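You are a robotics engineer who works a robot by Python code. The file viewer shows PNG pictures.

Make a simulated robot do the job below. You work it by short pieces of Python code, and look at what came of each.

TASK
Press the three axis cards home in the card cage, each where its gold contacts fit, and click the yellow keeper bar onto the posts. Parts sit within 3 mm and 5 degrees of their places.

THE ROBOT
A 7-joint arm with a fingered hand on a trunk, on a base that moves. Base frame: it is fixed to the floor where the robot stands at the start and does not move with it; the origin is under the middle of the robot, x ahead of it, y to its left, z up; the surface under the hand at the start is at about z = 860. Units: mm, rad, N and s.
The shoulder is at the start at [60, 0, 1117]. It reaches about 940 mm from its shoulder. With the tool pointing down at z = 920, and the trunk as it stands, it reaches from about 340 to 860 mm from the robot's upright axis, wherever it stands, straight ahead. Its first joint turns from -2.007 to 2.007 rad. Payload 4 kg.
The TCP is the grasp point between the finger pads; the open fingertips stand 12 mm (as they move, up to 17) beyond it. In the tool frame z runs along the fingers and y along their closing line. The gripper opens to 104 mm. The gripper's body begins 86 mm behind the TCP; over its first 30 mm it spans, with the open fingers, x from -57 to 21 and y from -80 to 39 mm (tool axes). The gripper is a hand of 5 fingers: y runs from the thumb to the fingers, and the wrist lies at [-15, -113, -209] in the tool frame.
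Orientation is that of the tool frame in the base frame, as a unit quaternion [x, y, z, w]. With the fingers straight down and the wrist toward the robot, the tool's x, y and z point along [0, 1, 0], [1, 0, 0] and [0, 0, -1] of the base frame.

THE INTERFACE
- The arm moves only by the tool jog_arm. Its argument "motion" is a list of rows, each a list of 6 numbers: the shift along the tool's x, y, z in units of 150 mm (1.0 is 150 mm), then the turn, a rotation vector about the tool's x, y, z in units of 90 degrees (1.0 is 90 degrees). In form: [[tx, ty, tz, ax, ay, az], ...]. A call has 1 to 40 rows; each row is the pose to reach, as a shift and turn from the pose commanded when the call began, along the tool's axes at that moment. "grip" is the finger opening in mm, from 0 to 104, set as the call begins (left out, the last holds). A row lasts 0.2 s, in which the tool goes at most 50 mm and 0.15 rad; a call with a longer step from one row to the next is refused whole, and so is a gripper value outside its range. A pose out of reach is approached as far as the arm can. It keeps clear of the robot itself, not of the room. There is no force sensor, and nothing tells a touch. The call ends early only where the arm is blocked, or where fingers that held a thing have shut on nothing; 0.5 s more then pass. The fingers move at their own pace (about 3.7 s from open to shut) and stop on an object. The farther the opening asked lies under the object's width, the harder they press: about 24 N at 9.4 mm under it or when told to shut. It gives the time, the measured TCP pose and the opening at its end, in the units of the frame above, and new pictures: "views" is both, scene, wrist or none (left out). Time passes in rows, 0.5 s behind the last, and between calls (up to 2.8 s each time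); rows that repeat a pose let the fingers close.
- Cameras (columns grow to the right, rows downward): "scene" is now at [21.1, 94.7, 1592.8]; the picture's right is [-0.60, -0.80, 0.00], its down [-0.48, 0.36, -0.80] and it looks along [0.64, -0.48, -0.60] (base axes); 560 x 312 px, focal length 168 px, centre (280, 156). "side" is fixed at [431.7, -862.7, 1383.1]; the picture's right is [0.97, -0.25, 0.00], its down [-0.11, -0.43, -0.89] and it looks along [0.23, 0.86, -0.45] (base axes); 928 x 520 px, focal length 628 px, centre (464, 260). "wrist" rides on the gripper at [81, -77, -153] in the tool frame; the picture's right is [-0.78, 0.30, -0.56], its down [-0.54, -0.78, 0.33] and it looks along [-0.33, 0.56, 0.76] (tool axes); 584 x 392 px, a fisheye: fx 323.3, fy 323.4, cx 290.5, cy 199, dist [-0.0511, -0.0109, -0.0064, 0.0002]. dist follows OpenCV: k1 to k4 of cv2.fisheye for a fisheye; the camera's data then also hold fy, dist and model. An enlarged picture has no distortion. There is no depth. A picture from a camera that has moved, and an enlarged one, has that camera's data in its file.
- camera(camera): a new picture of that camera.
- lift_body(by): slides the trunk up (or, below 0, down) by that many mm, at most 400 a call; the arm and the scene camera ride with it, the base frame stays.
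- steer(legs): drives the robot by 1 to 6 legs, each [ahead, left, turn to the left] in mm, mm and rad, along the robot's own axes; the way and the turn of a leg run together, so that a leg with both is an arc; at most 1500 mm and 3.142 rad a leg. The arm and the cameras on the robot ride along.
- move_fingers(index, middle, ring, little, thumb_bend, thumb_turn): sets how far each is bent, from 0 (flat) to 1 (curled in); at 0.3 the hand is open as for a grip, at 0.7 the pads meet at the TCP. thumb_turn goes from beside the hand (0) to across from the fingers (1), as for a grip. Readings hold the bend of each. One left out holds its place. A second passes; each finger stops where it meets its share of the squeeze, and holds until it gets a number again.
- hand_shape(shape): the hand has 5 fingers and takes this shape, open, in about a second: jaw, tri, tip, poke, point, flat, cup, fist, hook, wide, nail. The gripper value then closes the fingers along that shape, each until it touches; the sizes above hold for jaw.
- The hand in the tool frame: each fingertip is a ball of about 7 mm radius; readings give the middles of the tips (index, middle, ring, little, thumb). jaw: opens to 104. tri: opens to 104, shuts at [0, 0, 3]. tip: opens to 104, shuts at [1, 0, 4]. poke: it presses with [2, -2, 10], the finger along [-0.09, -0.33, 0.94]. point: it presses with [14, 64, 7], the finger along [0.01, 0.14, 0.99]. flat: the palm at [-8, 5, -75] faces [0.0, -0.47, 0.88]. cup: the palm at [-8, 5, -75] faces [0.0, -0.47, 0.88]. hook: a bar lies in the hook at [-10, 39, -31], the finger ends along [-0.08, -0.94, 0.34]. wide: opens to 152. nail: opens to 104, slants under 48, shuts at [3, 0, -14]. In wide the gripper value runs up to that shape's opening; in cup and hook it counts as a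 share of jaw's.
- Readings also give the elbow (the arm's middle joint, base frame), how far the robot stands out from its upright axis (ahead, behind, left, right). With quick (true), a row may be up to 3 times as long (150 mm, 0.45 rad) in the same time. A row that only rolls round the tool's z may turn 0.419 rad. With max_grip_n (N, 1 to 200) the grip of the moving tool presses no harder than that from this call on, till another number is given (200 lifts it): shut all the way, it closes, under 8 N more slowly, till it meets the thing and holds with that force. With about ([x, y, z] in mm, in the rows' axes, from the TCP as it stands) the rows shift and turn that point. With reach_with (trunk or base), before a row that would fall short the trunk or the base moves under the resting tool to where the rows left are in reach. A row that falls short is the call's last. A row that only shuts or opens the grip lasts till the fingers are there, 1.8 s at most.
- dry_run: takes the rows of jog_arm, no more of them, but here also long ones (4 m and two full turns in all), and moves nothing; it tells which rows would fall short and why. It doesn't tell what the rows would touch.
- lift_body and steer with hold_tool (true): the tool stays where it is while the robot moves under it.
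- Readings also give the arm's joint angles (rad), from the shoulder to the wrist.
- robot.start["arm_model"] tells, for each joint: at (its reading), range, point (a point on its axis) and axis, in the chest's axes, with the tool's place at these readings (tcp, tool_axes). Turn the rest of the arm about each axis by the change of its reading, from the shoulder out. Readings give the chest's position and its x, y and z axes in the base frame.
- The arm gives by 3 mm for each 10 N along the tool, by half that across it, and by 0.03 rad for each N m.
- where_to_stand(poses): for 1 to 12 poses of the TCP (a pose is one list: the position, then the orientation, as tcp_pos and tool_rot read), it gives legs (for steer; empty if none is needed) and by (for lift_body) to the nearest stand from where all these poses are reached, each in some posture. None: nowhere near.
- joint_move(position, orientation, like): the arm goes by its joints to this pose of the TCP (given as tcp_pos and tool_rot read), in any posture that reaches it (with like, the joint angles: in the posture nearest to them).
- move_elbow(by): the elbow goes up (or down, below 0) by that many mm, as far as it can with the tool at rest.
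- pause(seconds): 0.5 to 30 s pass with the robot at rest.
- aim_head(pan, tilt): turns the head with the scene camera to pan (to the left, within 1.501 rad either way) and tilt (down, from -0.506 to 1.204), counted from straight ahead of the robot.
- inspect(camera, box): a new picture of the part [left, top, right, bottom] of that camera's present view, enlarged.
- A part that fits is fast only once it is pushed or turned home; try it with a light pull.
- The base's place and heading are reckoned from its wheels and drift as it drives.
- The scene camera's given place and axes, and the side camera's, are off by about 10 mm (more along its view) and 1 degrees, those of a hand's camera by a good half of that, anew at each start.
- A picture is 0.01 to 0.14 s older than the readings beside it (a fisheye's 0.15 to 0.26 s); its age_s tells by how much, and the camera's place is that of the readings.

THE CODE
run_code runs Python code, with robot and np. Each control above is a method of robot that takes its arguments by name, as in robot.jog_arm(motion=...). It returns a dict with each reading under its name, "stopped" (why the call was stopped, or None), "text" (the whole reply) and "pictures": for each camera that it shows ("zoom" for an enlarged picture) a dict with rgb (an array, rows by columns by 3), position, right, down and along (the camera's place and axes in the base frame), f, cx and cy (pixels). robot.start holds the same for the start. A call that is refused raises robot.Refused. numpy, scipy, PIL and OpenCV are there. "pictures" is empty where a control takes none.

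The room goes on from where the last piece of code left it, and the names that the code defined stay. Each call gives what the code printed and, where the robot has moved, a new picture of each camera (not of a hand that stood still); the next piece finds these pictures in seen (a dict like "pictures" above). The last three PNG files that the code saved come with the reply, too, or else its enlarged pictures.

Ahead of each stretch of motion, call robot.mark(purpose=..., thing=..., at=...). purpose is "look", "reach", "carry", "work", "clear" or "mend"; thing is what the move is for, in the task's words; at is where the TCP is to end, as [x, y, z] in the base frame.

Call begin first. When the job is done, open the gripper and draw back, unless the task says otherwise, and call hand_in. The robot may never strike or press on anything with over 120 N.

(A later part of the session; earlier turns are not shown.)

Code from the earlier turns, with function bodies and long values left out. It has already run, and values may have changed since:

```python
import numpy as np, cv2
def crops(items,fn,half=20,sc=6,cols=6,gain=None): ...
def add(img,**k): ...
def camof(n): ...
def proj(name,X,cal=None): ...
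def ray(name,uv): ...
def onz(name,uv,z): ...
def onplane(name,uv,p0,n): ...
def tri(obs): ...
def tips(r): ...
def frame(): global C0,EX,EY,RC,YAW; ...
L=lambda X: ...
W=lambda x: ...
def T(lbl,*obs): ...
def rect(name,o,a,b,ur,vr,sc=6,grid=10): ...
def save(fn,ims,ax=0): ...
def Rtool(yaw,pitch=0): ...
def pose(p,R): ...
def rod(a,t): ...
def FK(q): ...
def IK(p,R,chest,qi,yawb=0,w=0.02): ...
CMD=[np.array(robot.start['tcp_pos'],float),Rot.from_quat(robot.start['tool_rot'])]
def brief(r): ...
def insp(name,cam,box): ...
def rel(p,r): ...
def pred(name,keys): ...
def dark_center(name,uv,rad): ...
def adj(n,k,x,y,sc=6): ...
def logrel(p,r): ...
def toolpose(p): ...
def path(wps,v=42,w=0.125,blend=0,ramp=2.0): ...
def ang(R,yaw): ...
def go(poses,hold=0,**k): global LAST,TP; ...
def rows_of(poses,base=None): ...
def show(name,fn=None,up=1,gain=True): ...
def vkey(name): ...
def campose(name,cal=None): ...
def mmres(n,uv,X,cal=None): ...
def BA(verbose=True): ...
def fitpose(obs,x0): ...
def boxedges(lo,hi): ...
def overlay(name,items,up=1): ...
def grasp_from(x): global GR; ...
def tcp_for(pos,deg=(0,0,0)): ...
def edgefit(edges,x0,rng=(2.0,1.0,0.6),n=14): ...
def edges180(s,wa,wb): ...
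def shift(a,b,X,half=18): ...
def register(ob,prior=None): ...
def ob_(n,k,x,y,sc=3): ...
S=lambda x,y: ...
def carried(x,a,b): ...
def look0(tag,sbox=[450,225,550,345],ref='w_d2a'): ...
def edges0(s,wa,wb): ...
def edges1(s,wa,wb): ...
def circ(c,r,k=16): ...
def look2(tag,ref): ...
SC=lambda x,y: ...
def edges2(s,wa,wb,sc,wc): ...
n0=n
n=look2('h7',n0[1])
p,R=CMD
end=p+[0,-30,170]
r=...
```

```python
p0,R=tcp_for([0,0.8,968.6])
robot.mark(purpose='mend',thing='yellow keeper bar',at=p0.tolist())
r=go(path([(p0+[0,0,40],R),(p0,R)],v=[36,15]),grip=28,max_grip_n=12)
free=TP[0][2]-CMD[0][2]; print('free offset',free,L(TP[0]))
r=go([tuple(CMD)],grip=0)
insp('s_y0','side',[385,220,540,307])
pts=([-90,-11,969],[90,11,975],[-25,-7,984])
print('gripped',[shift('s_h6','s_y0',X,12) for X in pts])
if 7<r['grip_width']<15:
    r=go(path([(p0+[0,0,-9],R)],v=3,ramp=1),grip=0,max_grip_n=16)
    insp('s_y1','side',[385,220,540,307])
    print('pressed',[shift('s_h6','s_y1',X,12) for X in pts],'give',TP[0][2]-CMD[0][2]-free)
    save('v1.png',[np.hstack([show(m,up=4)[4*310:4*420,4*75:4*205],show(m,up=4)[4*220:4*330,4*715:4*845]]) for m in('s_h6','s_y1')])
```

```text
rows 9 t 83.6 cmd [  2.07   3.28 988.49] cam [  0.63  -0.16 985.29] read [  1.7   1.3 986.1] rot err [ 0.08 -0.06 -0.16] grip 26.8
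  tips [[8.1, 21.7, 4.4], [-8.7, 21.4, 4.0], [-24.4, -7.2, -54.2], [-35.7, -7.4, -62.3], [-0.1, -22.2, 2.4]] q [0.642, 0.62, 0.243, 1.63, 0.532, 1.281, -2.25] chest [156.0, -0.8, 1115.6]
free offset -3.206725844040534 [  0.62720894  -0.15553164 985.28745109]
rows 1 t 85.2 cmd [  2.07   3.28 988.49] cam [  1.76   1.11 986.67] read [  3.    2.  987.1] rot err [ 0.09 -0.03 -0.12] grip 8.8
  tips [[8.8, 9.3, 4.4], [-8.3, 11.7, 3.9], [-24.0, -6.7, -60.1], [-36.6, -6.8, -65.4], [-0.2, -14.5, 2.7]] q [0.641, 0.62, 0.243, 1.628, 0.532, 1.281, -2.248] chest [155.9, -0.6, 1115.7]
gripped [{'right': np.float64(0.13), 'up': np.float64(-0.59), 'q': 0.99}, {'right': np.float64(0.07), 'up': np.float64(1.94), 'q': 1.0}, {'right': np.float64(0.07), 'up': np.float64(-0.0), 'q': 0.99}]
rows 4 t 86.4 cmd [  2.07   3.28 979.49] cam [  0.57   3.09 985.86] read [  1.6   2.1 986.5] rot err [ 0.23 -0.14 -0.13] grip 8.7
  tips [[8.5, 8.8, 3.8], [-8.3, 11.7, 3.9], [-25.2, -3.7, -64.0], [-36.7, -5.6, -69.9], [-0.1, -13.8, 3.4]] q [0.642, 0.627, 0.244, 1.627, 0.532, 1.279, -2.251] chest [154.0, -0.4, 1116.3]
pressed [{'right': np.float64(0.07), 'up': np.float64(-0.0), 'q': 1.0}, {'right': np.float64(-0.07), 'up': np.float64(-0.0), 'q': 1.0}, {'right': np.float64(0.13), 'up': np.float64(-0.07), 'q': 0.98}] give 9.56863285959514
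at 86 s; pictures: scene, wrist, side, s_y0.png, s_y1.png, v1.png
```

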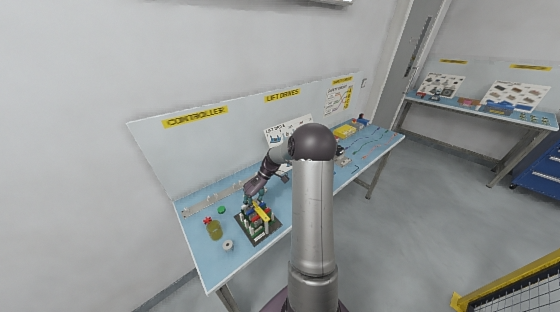

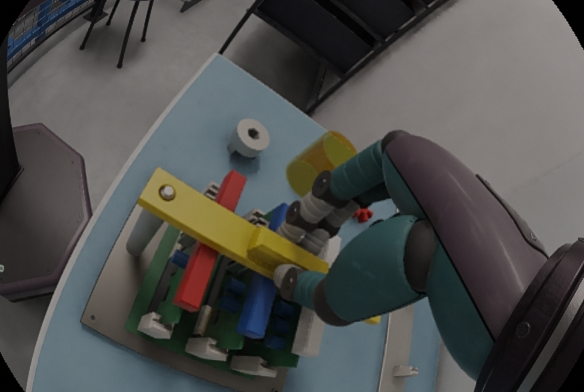

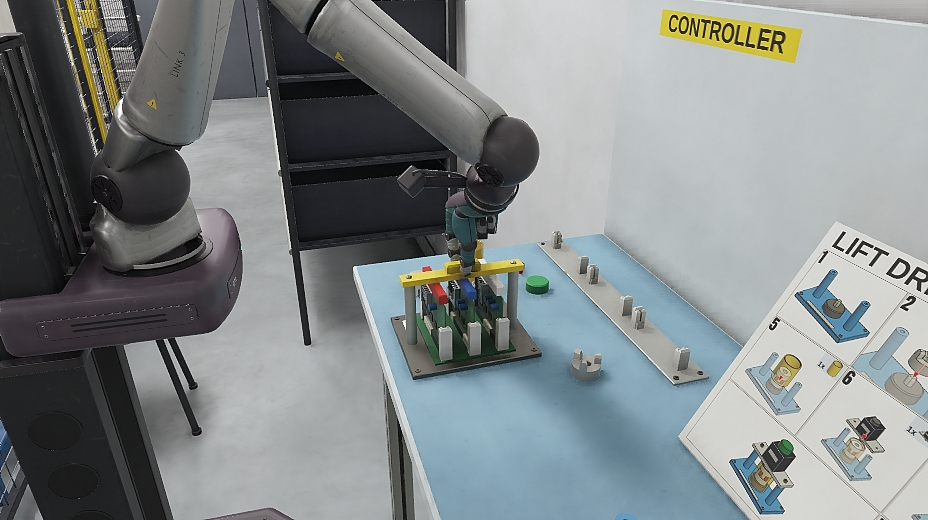

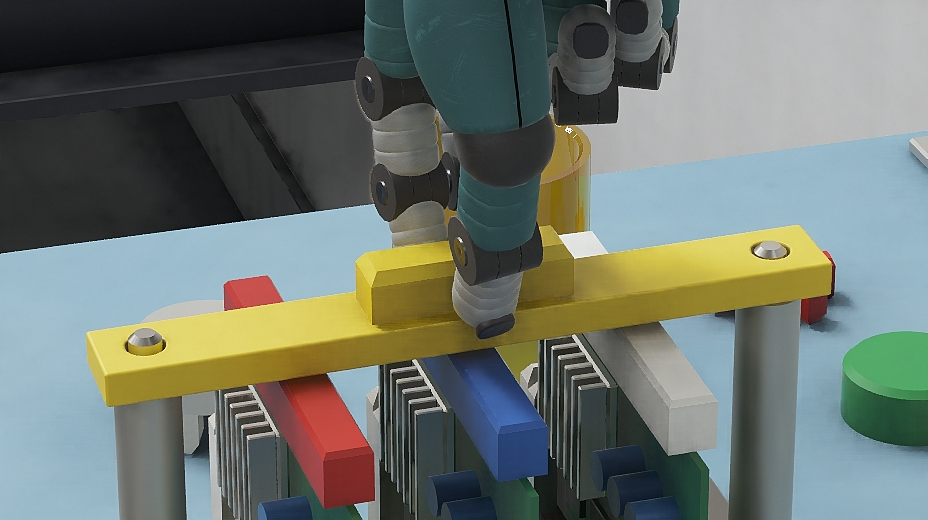

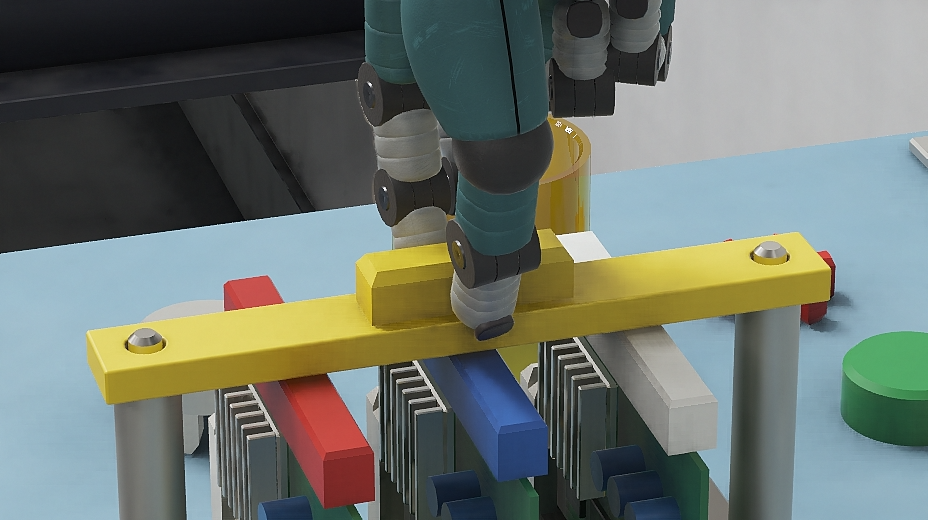

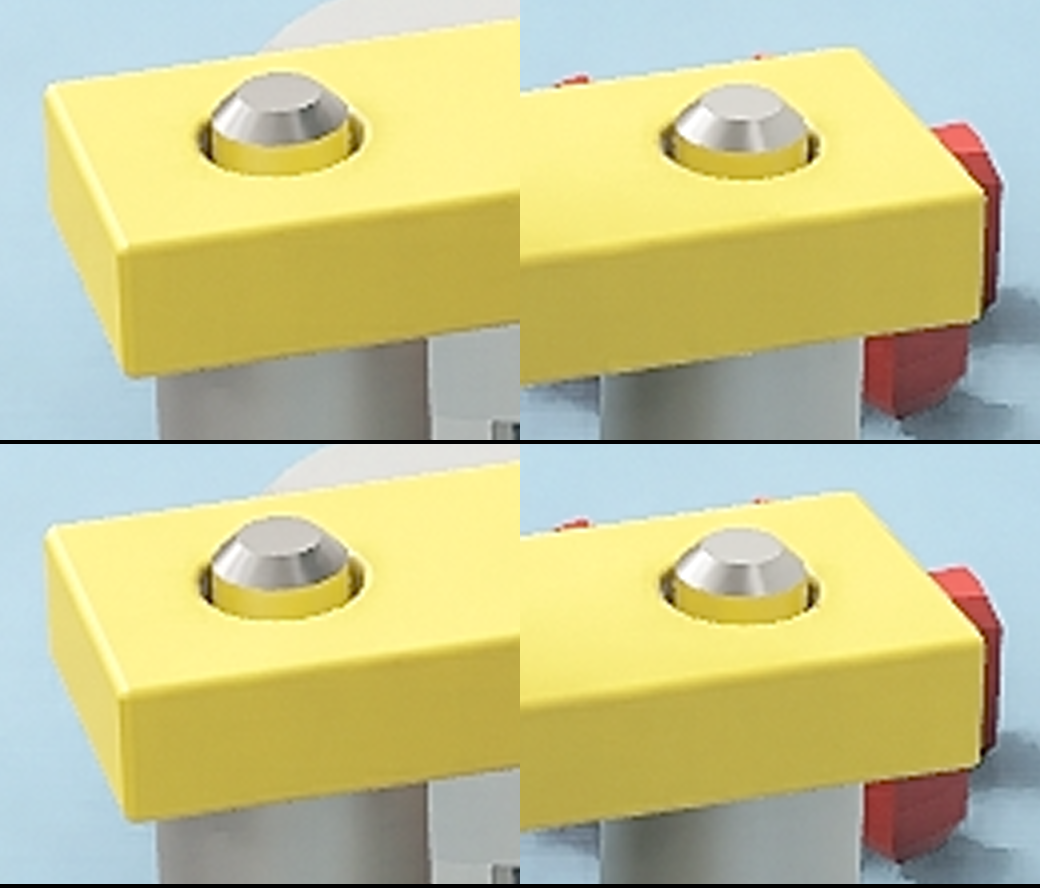

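```python
r=go(path([(p0+[0,0,0.1],R)],v=3.5,ramp=1.5),grip=0,max_grip_n=12)
insp('s_y2','side',[385,220,540,307]); s=[shift('s_h6','s_y2',X,12) for X in pts]; print('pulled',s)
if max(abs(a['up']) for a in s)<0.25:
    end=p0+[0,-30,170]
    robot.mark(purpose='clear',thing='yellow keeper bar',at=end.tolist())
    r=go([(p0+[0,0,-2.2],R)])
    r=go([tuple(CMD)],grip=32)
    insp('s_y3','side',[385,220,540,307]); s=[shift('s_h6','s_y3',X,12) for X in pts]; print('released',s)
    if max(abs(a['up']) for a in s)<0.25 and r['grip_width']>24:
        r=go(path([(p0+[0,0,40],R),(end,R)],v=[20,36]),grip=70)
        insp('s_y4','side',[385,220,540,307]); print('clear',[shift('s_h6','s_y4',X,12) for X in pts])
        insp('s_y5','side',[420,250,520,365])
        print('cards',[shift('s_f1','s_y5',[x,-46,957],20) for x in(-42,0,42)],shift('s_c7','s_y5',[0,-46,957],20),shift('s_e1','s_y5',[42,-46,955],16))
        insp('sc_y','scene',[165,165,305,262])
```

```text
rows 5 t 87.5 cmd [  2.07   3.28 988.59] cam [  2.78   2.59 986.23] read [  1.6   1.3 985.5] rot err [0.1  0.07 0.01] grip 8.1
  tips [[9.1, 9.8, 4.8], [-8.7, 12.3, 3.7], [-25.4, -4.7, -65.4], [-37.3, -5.7, -70.1], [-0.1, -13.8, 3.4]] q [0.641, 0.621, 0.244, 1.627, 0.531, 1.281, -2.244] chest [156.5, 0.3, 1116.4]
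pulled [{'right': np.float64(0.07), 'up': np.float64(-0.07), 'q': 1.0}, {'right': np.float64(-0.07), 'up': np.float64(-0.0), 'q': 1.0}, {'right': np.float64(0.2), 'up': np.float64(-0.0), 'q': 0.98}]
rows 1 t 87.9 cmd [  2.07   3.28 986.29] cam [  2.8    2.68 986.2 ] read [  1.7   1.4 985.4] rot err [ 0.08 -0.01 -0.01] grip 8.1
  tips [[9.5, 10.0, 4.1], [-8.7, 12.3, 3.7], [-25.4, -4.7, -65.4], [-37.3, -5.7, -70.1], [-0.1, -13.8, 3.4]] q [0.641, 0.621, 0.244, 1.628, 0.531, 1.279, -2.246] chest [156.4, 0.1, 1116.6]
rows 1 t 89.5 cmd [  2.07   3.28 986.29] cam [  3.08   2.27 985.14] read [  2.8   1.5 985.2] rot err [ 0.17 -0.07 -0.03] grip 32.2
  tips [[9.3, 22.8, 3.8], [-9.1, 21.9, 3.9], [-25.1, -7.6, -55.9], [-35.8, -9.1, -62.9], [0.3, -24.3, 3.4]] q [0.641, 0.623, 0.244, 1.63, 0.531, 1.276, -2.25] chest [156.8, 0.1, 1116.6]
released [{'right': np.float64(0.07), 'up': np.float64(-0.07), 'q': 1.0}, {'right': np.float64(-0.07), 'up': np.float64(-0.0), 'q': 1.0}, {'right': np.float64(0.13), 'up': np.float64(-0.07), 'q': 0.98}]
rows 8 t 91.7 cmd [   0.65  -26.69 1158.49] cam [   0.34  -27.79 1159.68] read [   0.4  -27.5 1159.4] rot err [ 0.09 -0.12 -0.14] grip 69.8
  tips [[8.8, 42.3, 4.1], [-8.7, 42.1, 4.3], [-24.2, -7.0, -54.9], [-37.0, -7.7, -61.7], [-0.4, -42.8, 3.1]] q [0.698, 0.442, 0.258, 1.353, 0.534, 1.691, -2.046] chest [156.6, 0.1, 1116.6]
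clear [{'right': np.float64(0.07), 'up': np.float64(-0.07), 'q': 1.0}, {'right': np.float64(-0.07), 'up': np.float64(-0.0), 'q': 1.0}, {'right': np.float64(0.13), 'up': np.float64(-0.13), 'q': 0.97}]
cards [{'right': np.float64(0.0), 'up': np.float64(-0.0), 'q': 0.99}, {'right': np.float64(0.0), 'up': np.float64(-0.0), 'q': 0.98}, {'right': np.float64(0.0), 'up': np.float64(-0.0), 'q': 1.0}] {'right': np.float64(-0.09), 'up': np.float64(-0.0), 'q': 0.76} {'right': np.float64(0.0), 'up': np.float64(-0.0), 'q': 0.99}
at 92 s; pictures: scene, wrist, side, s_y4.png, s_y5.png, sc_y.png
```

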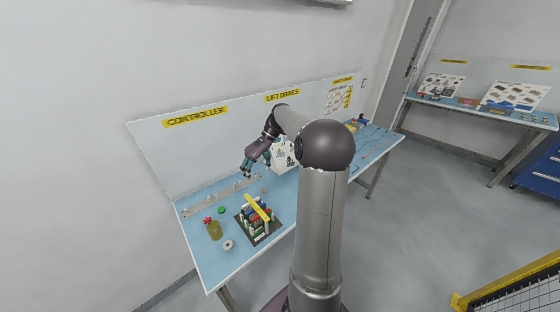

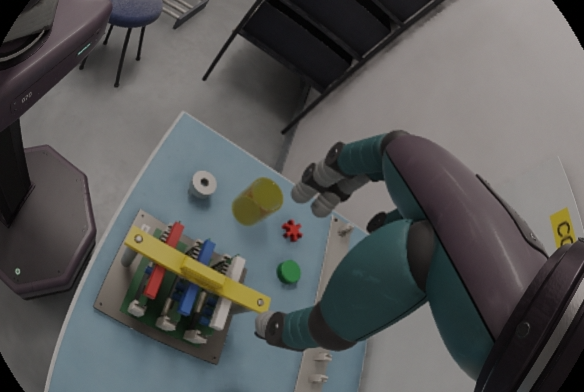

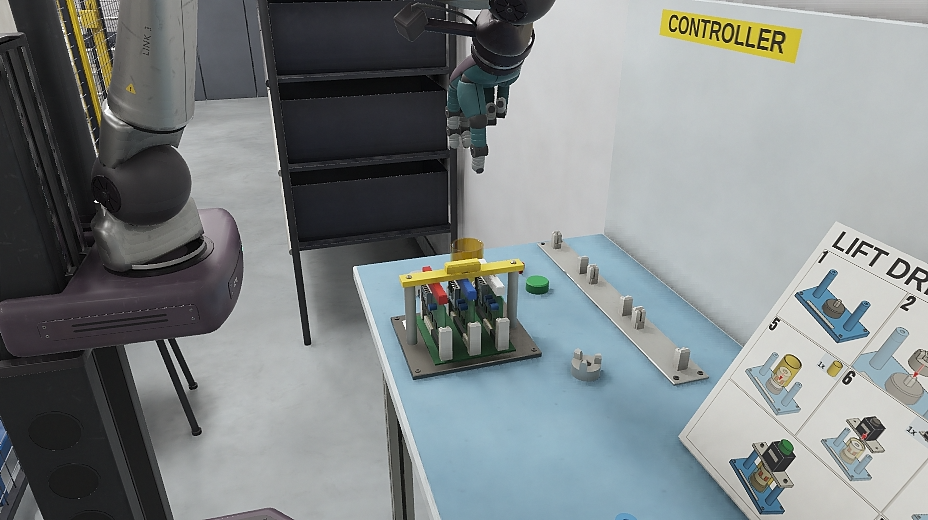

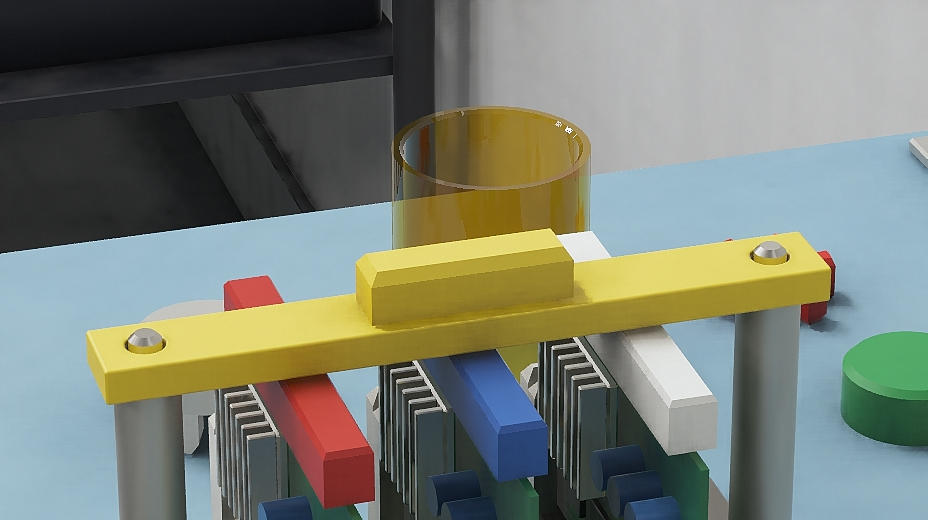

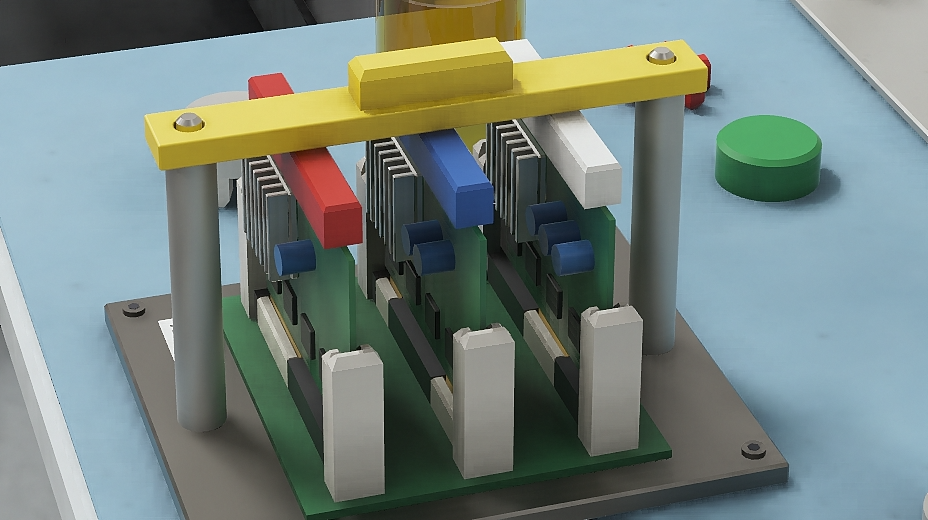

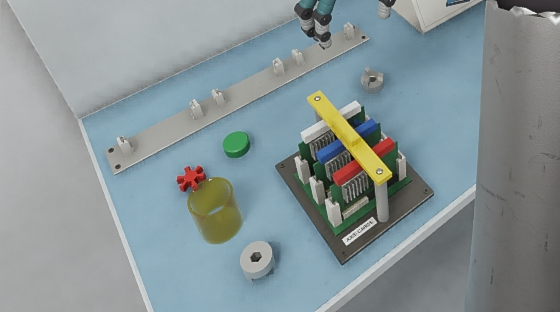

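Request:
hand_in()

```text
Handed in.
```

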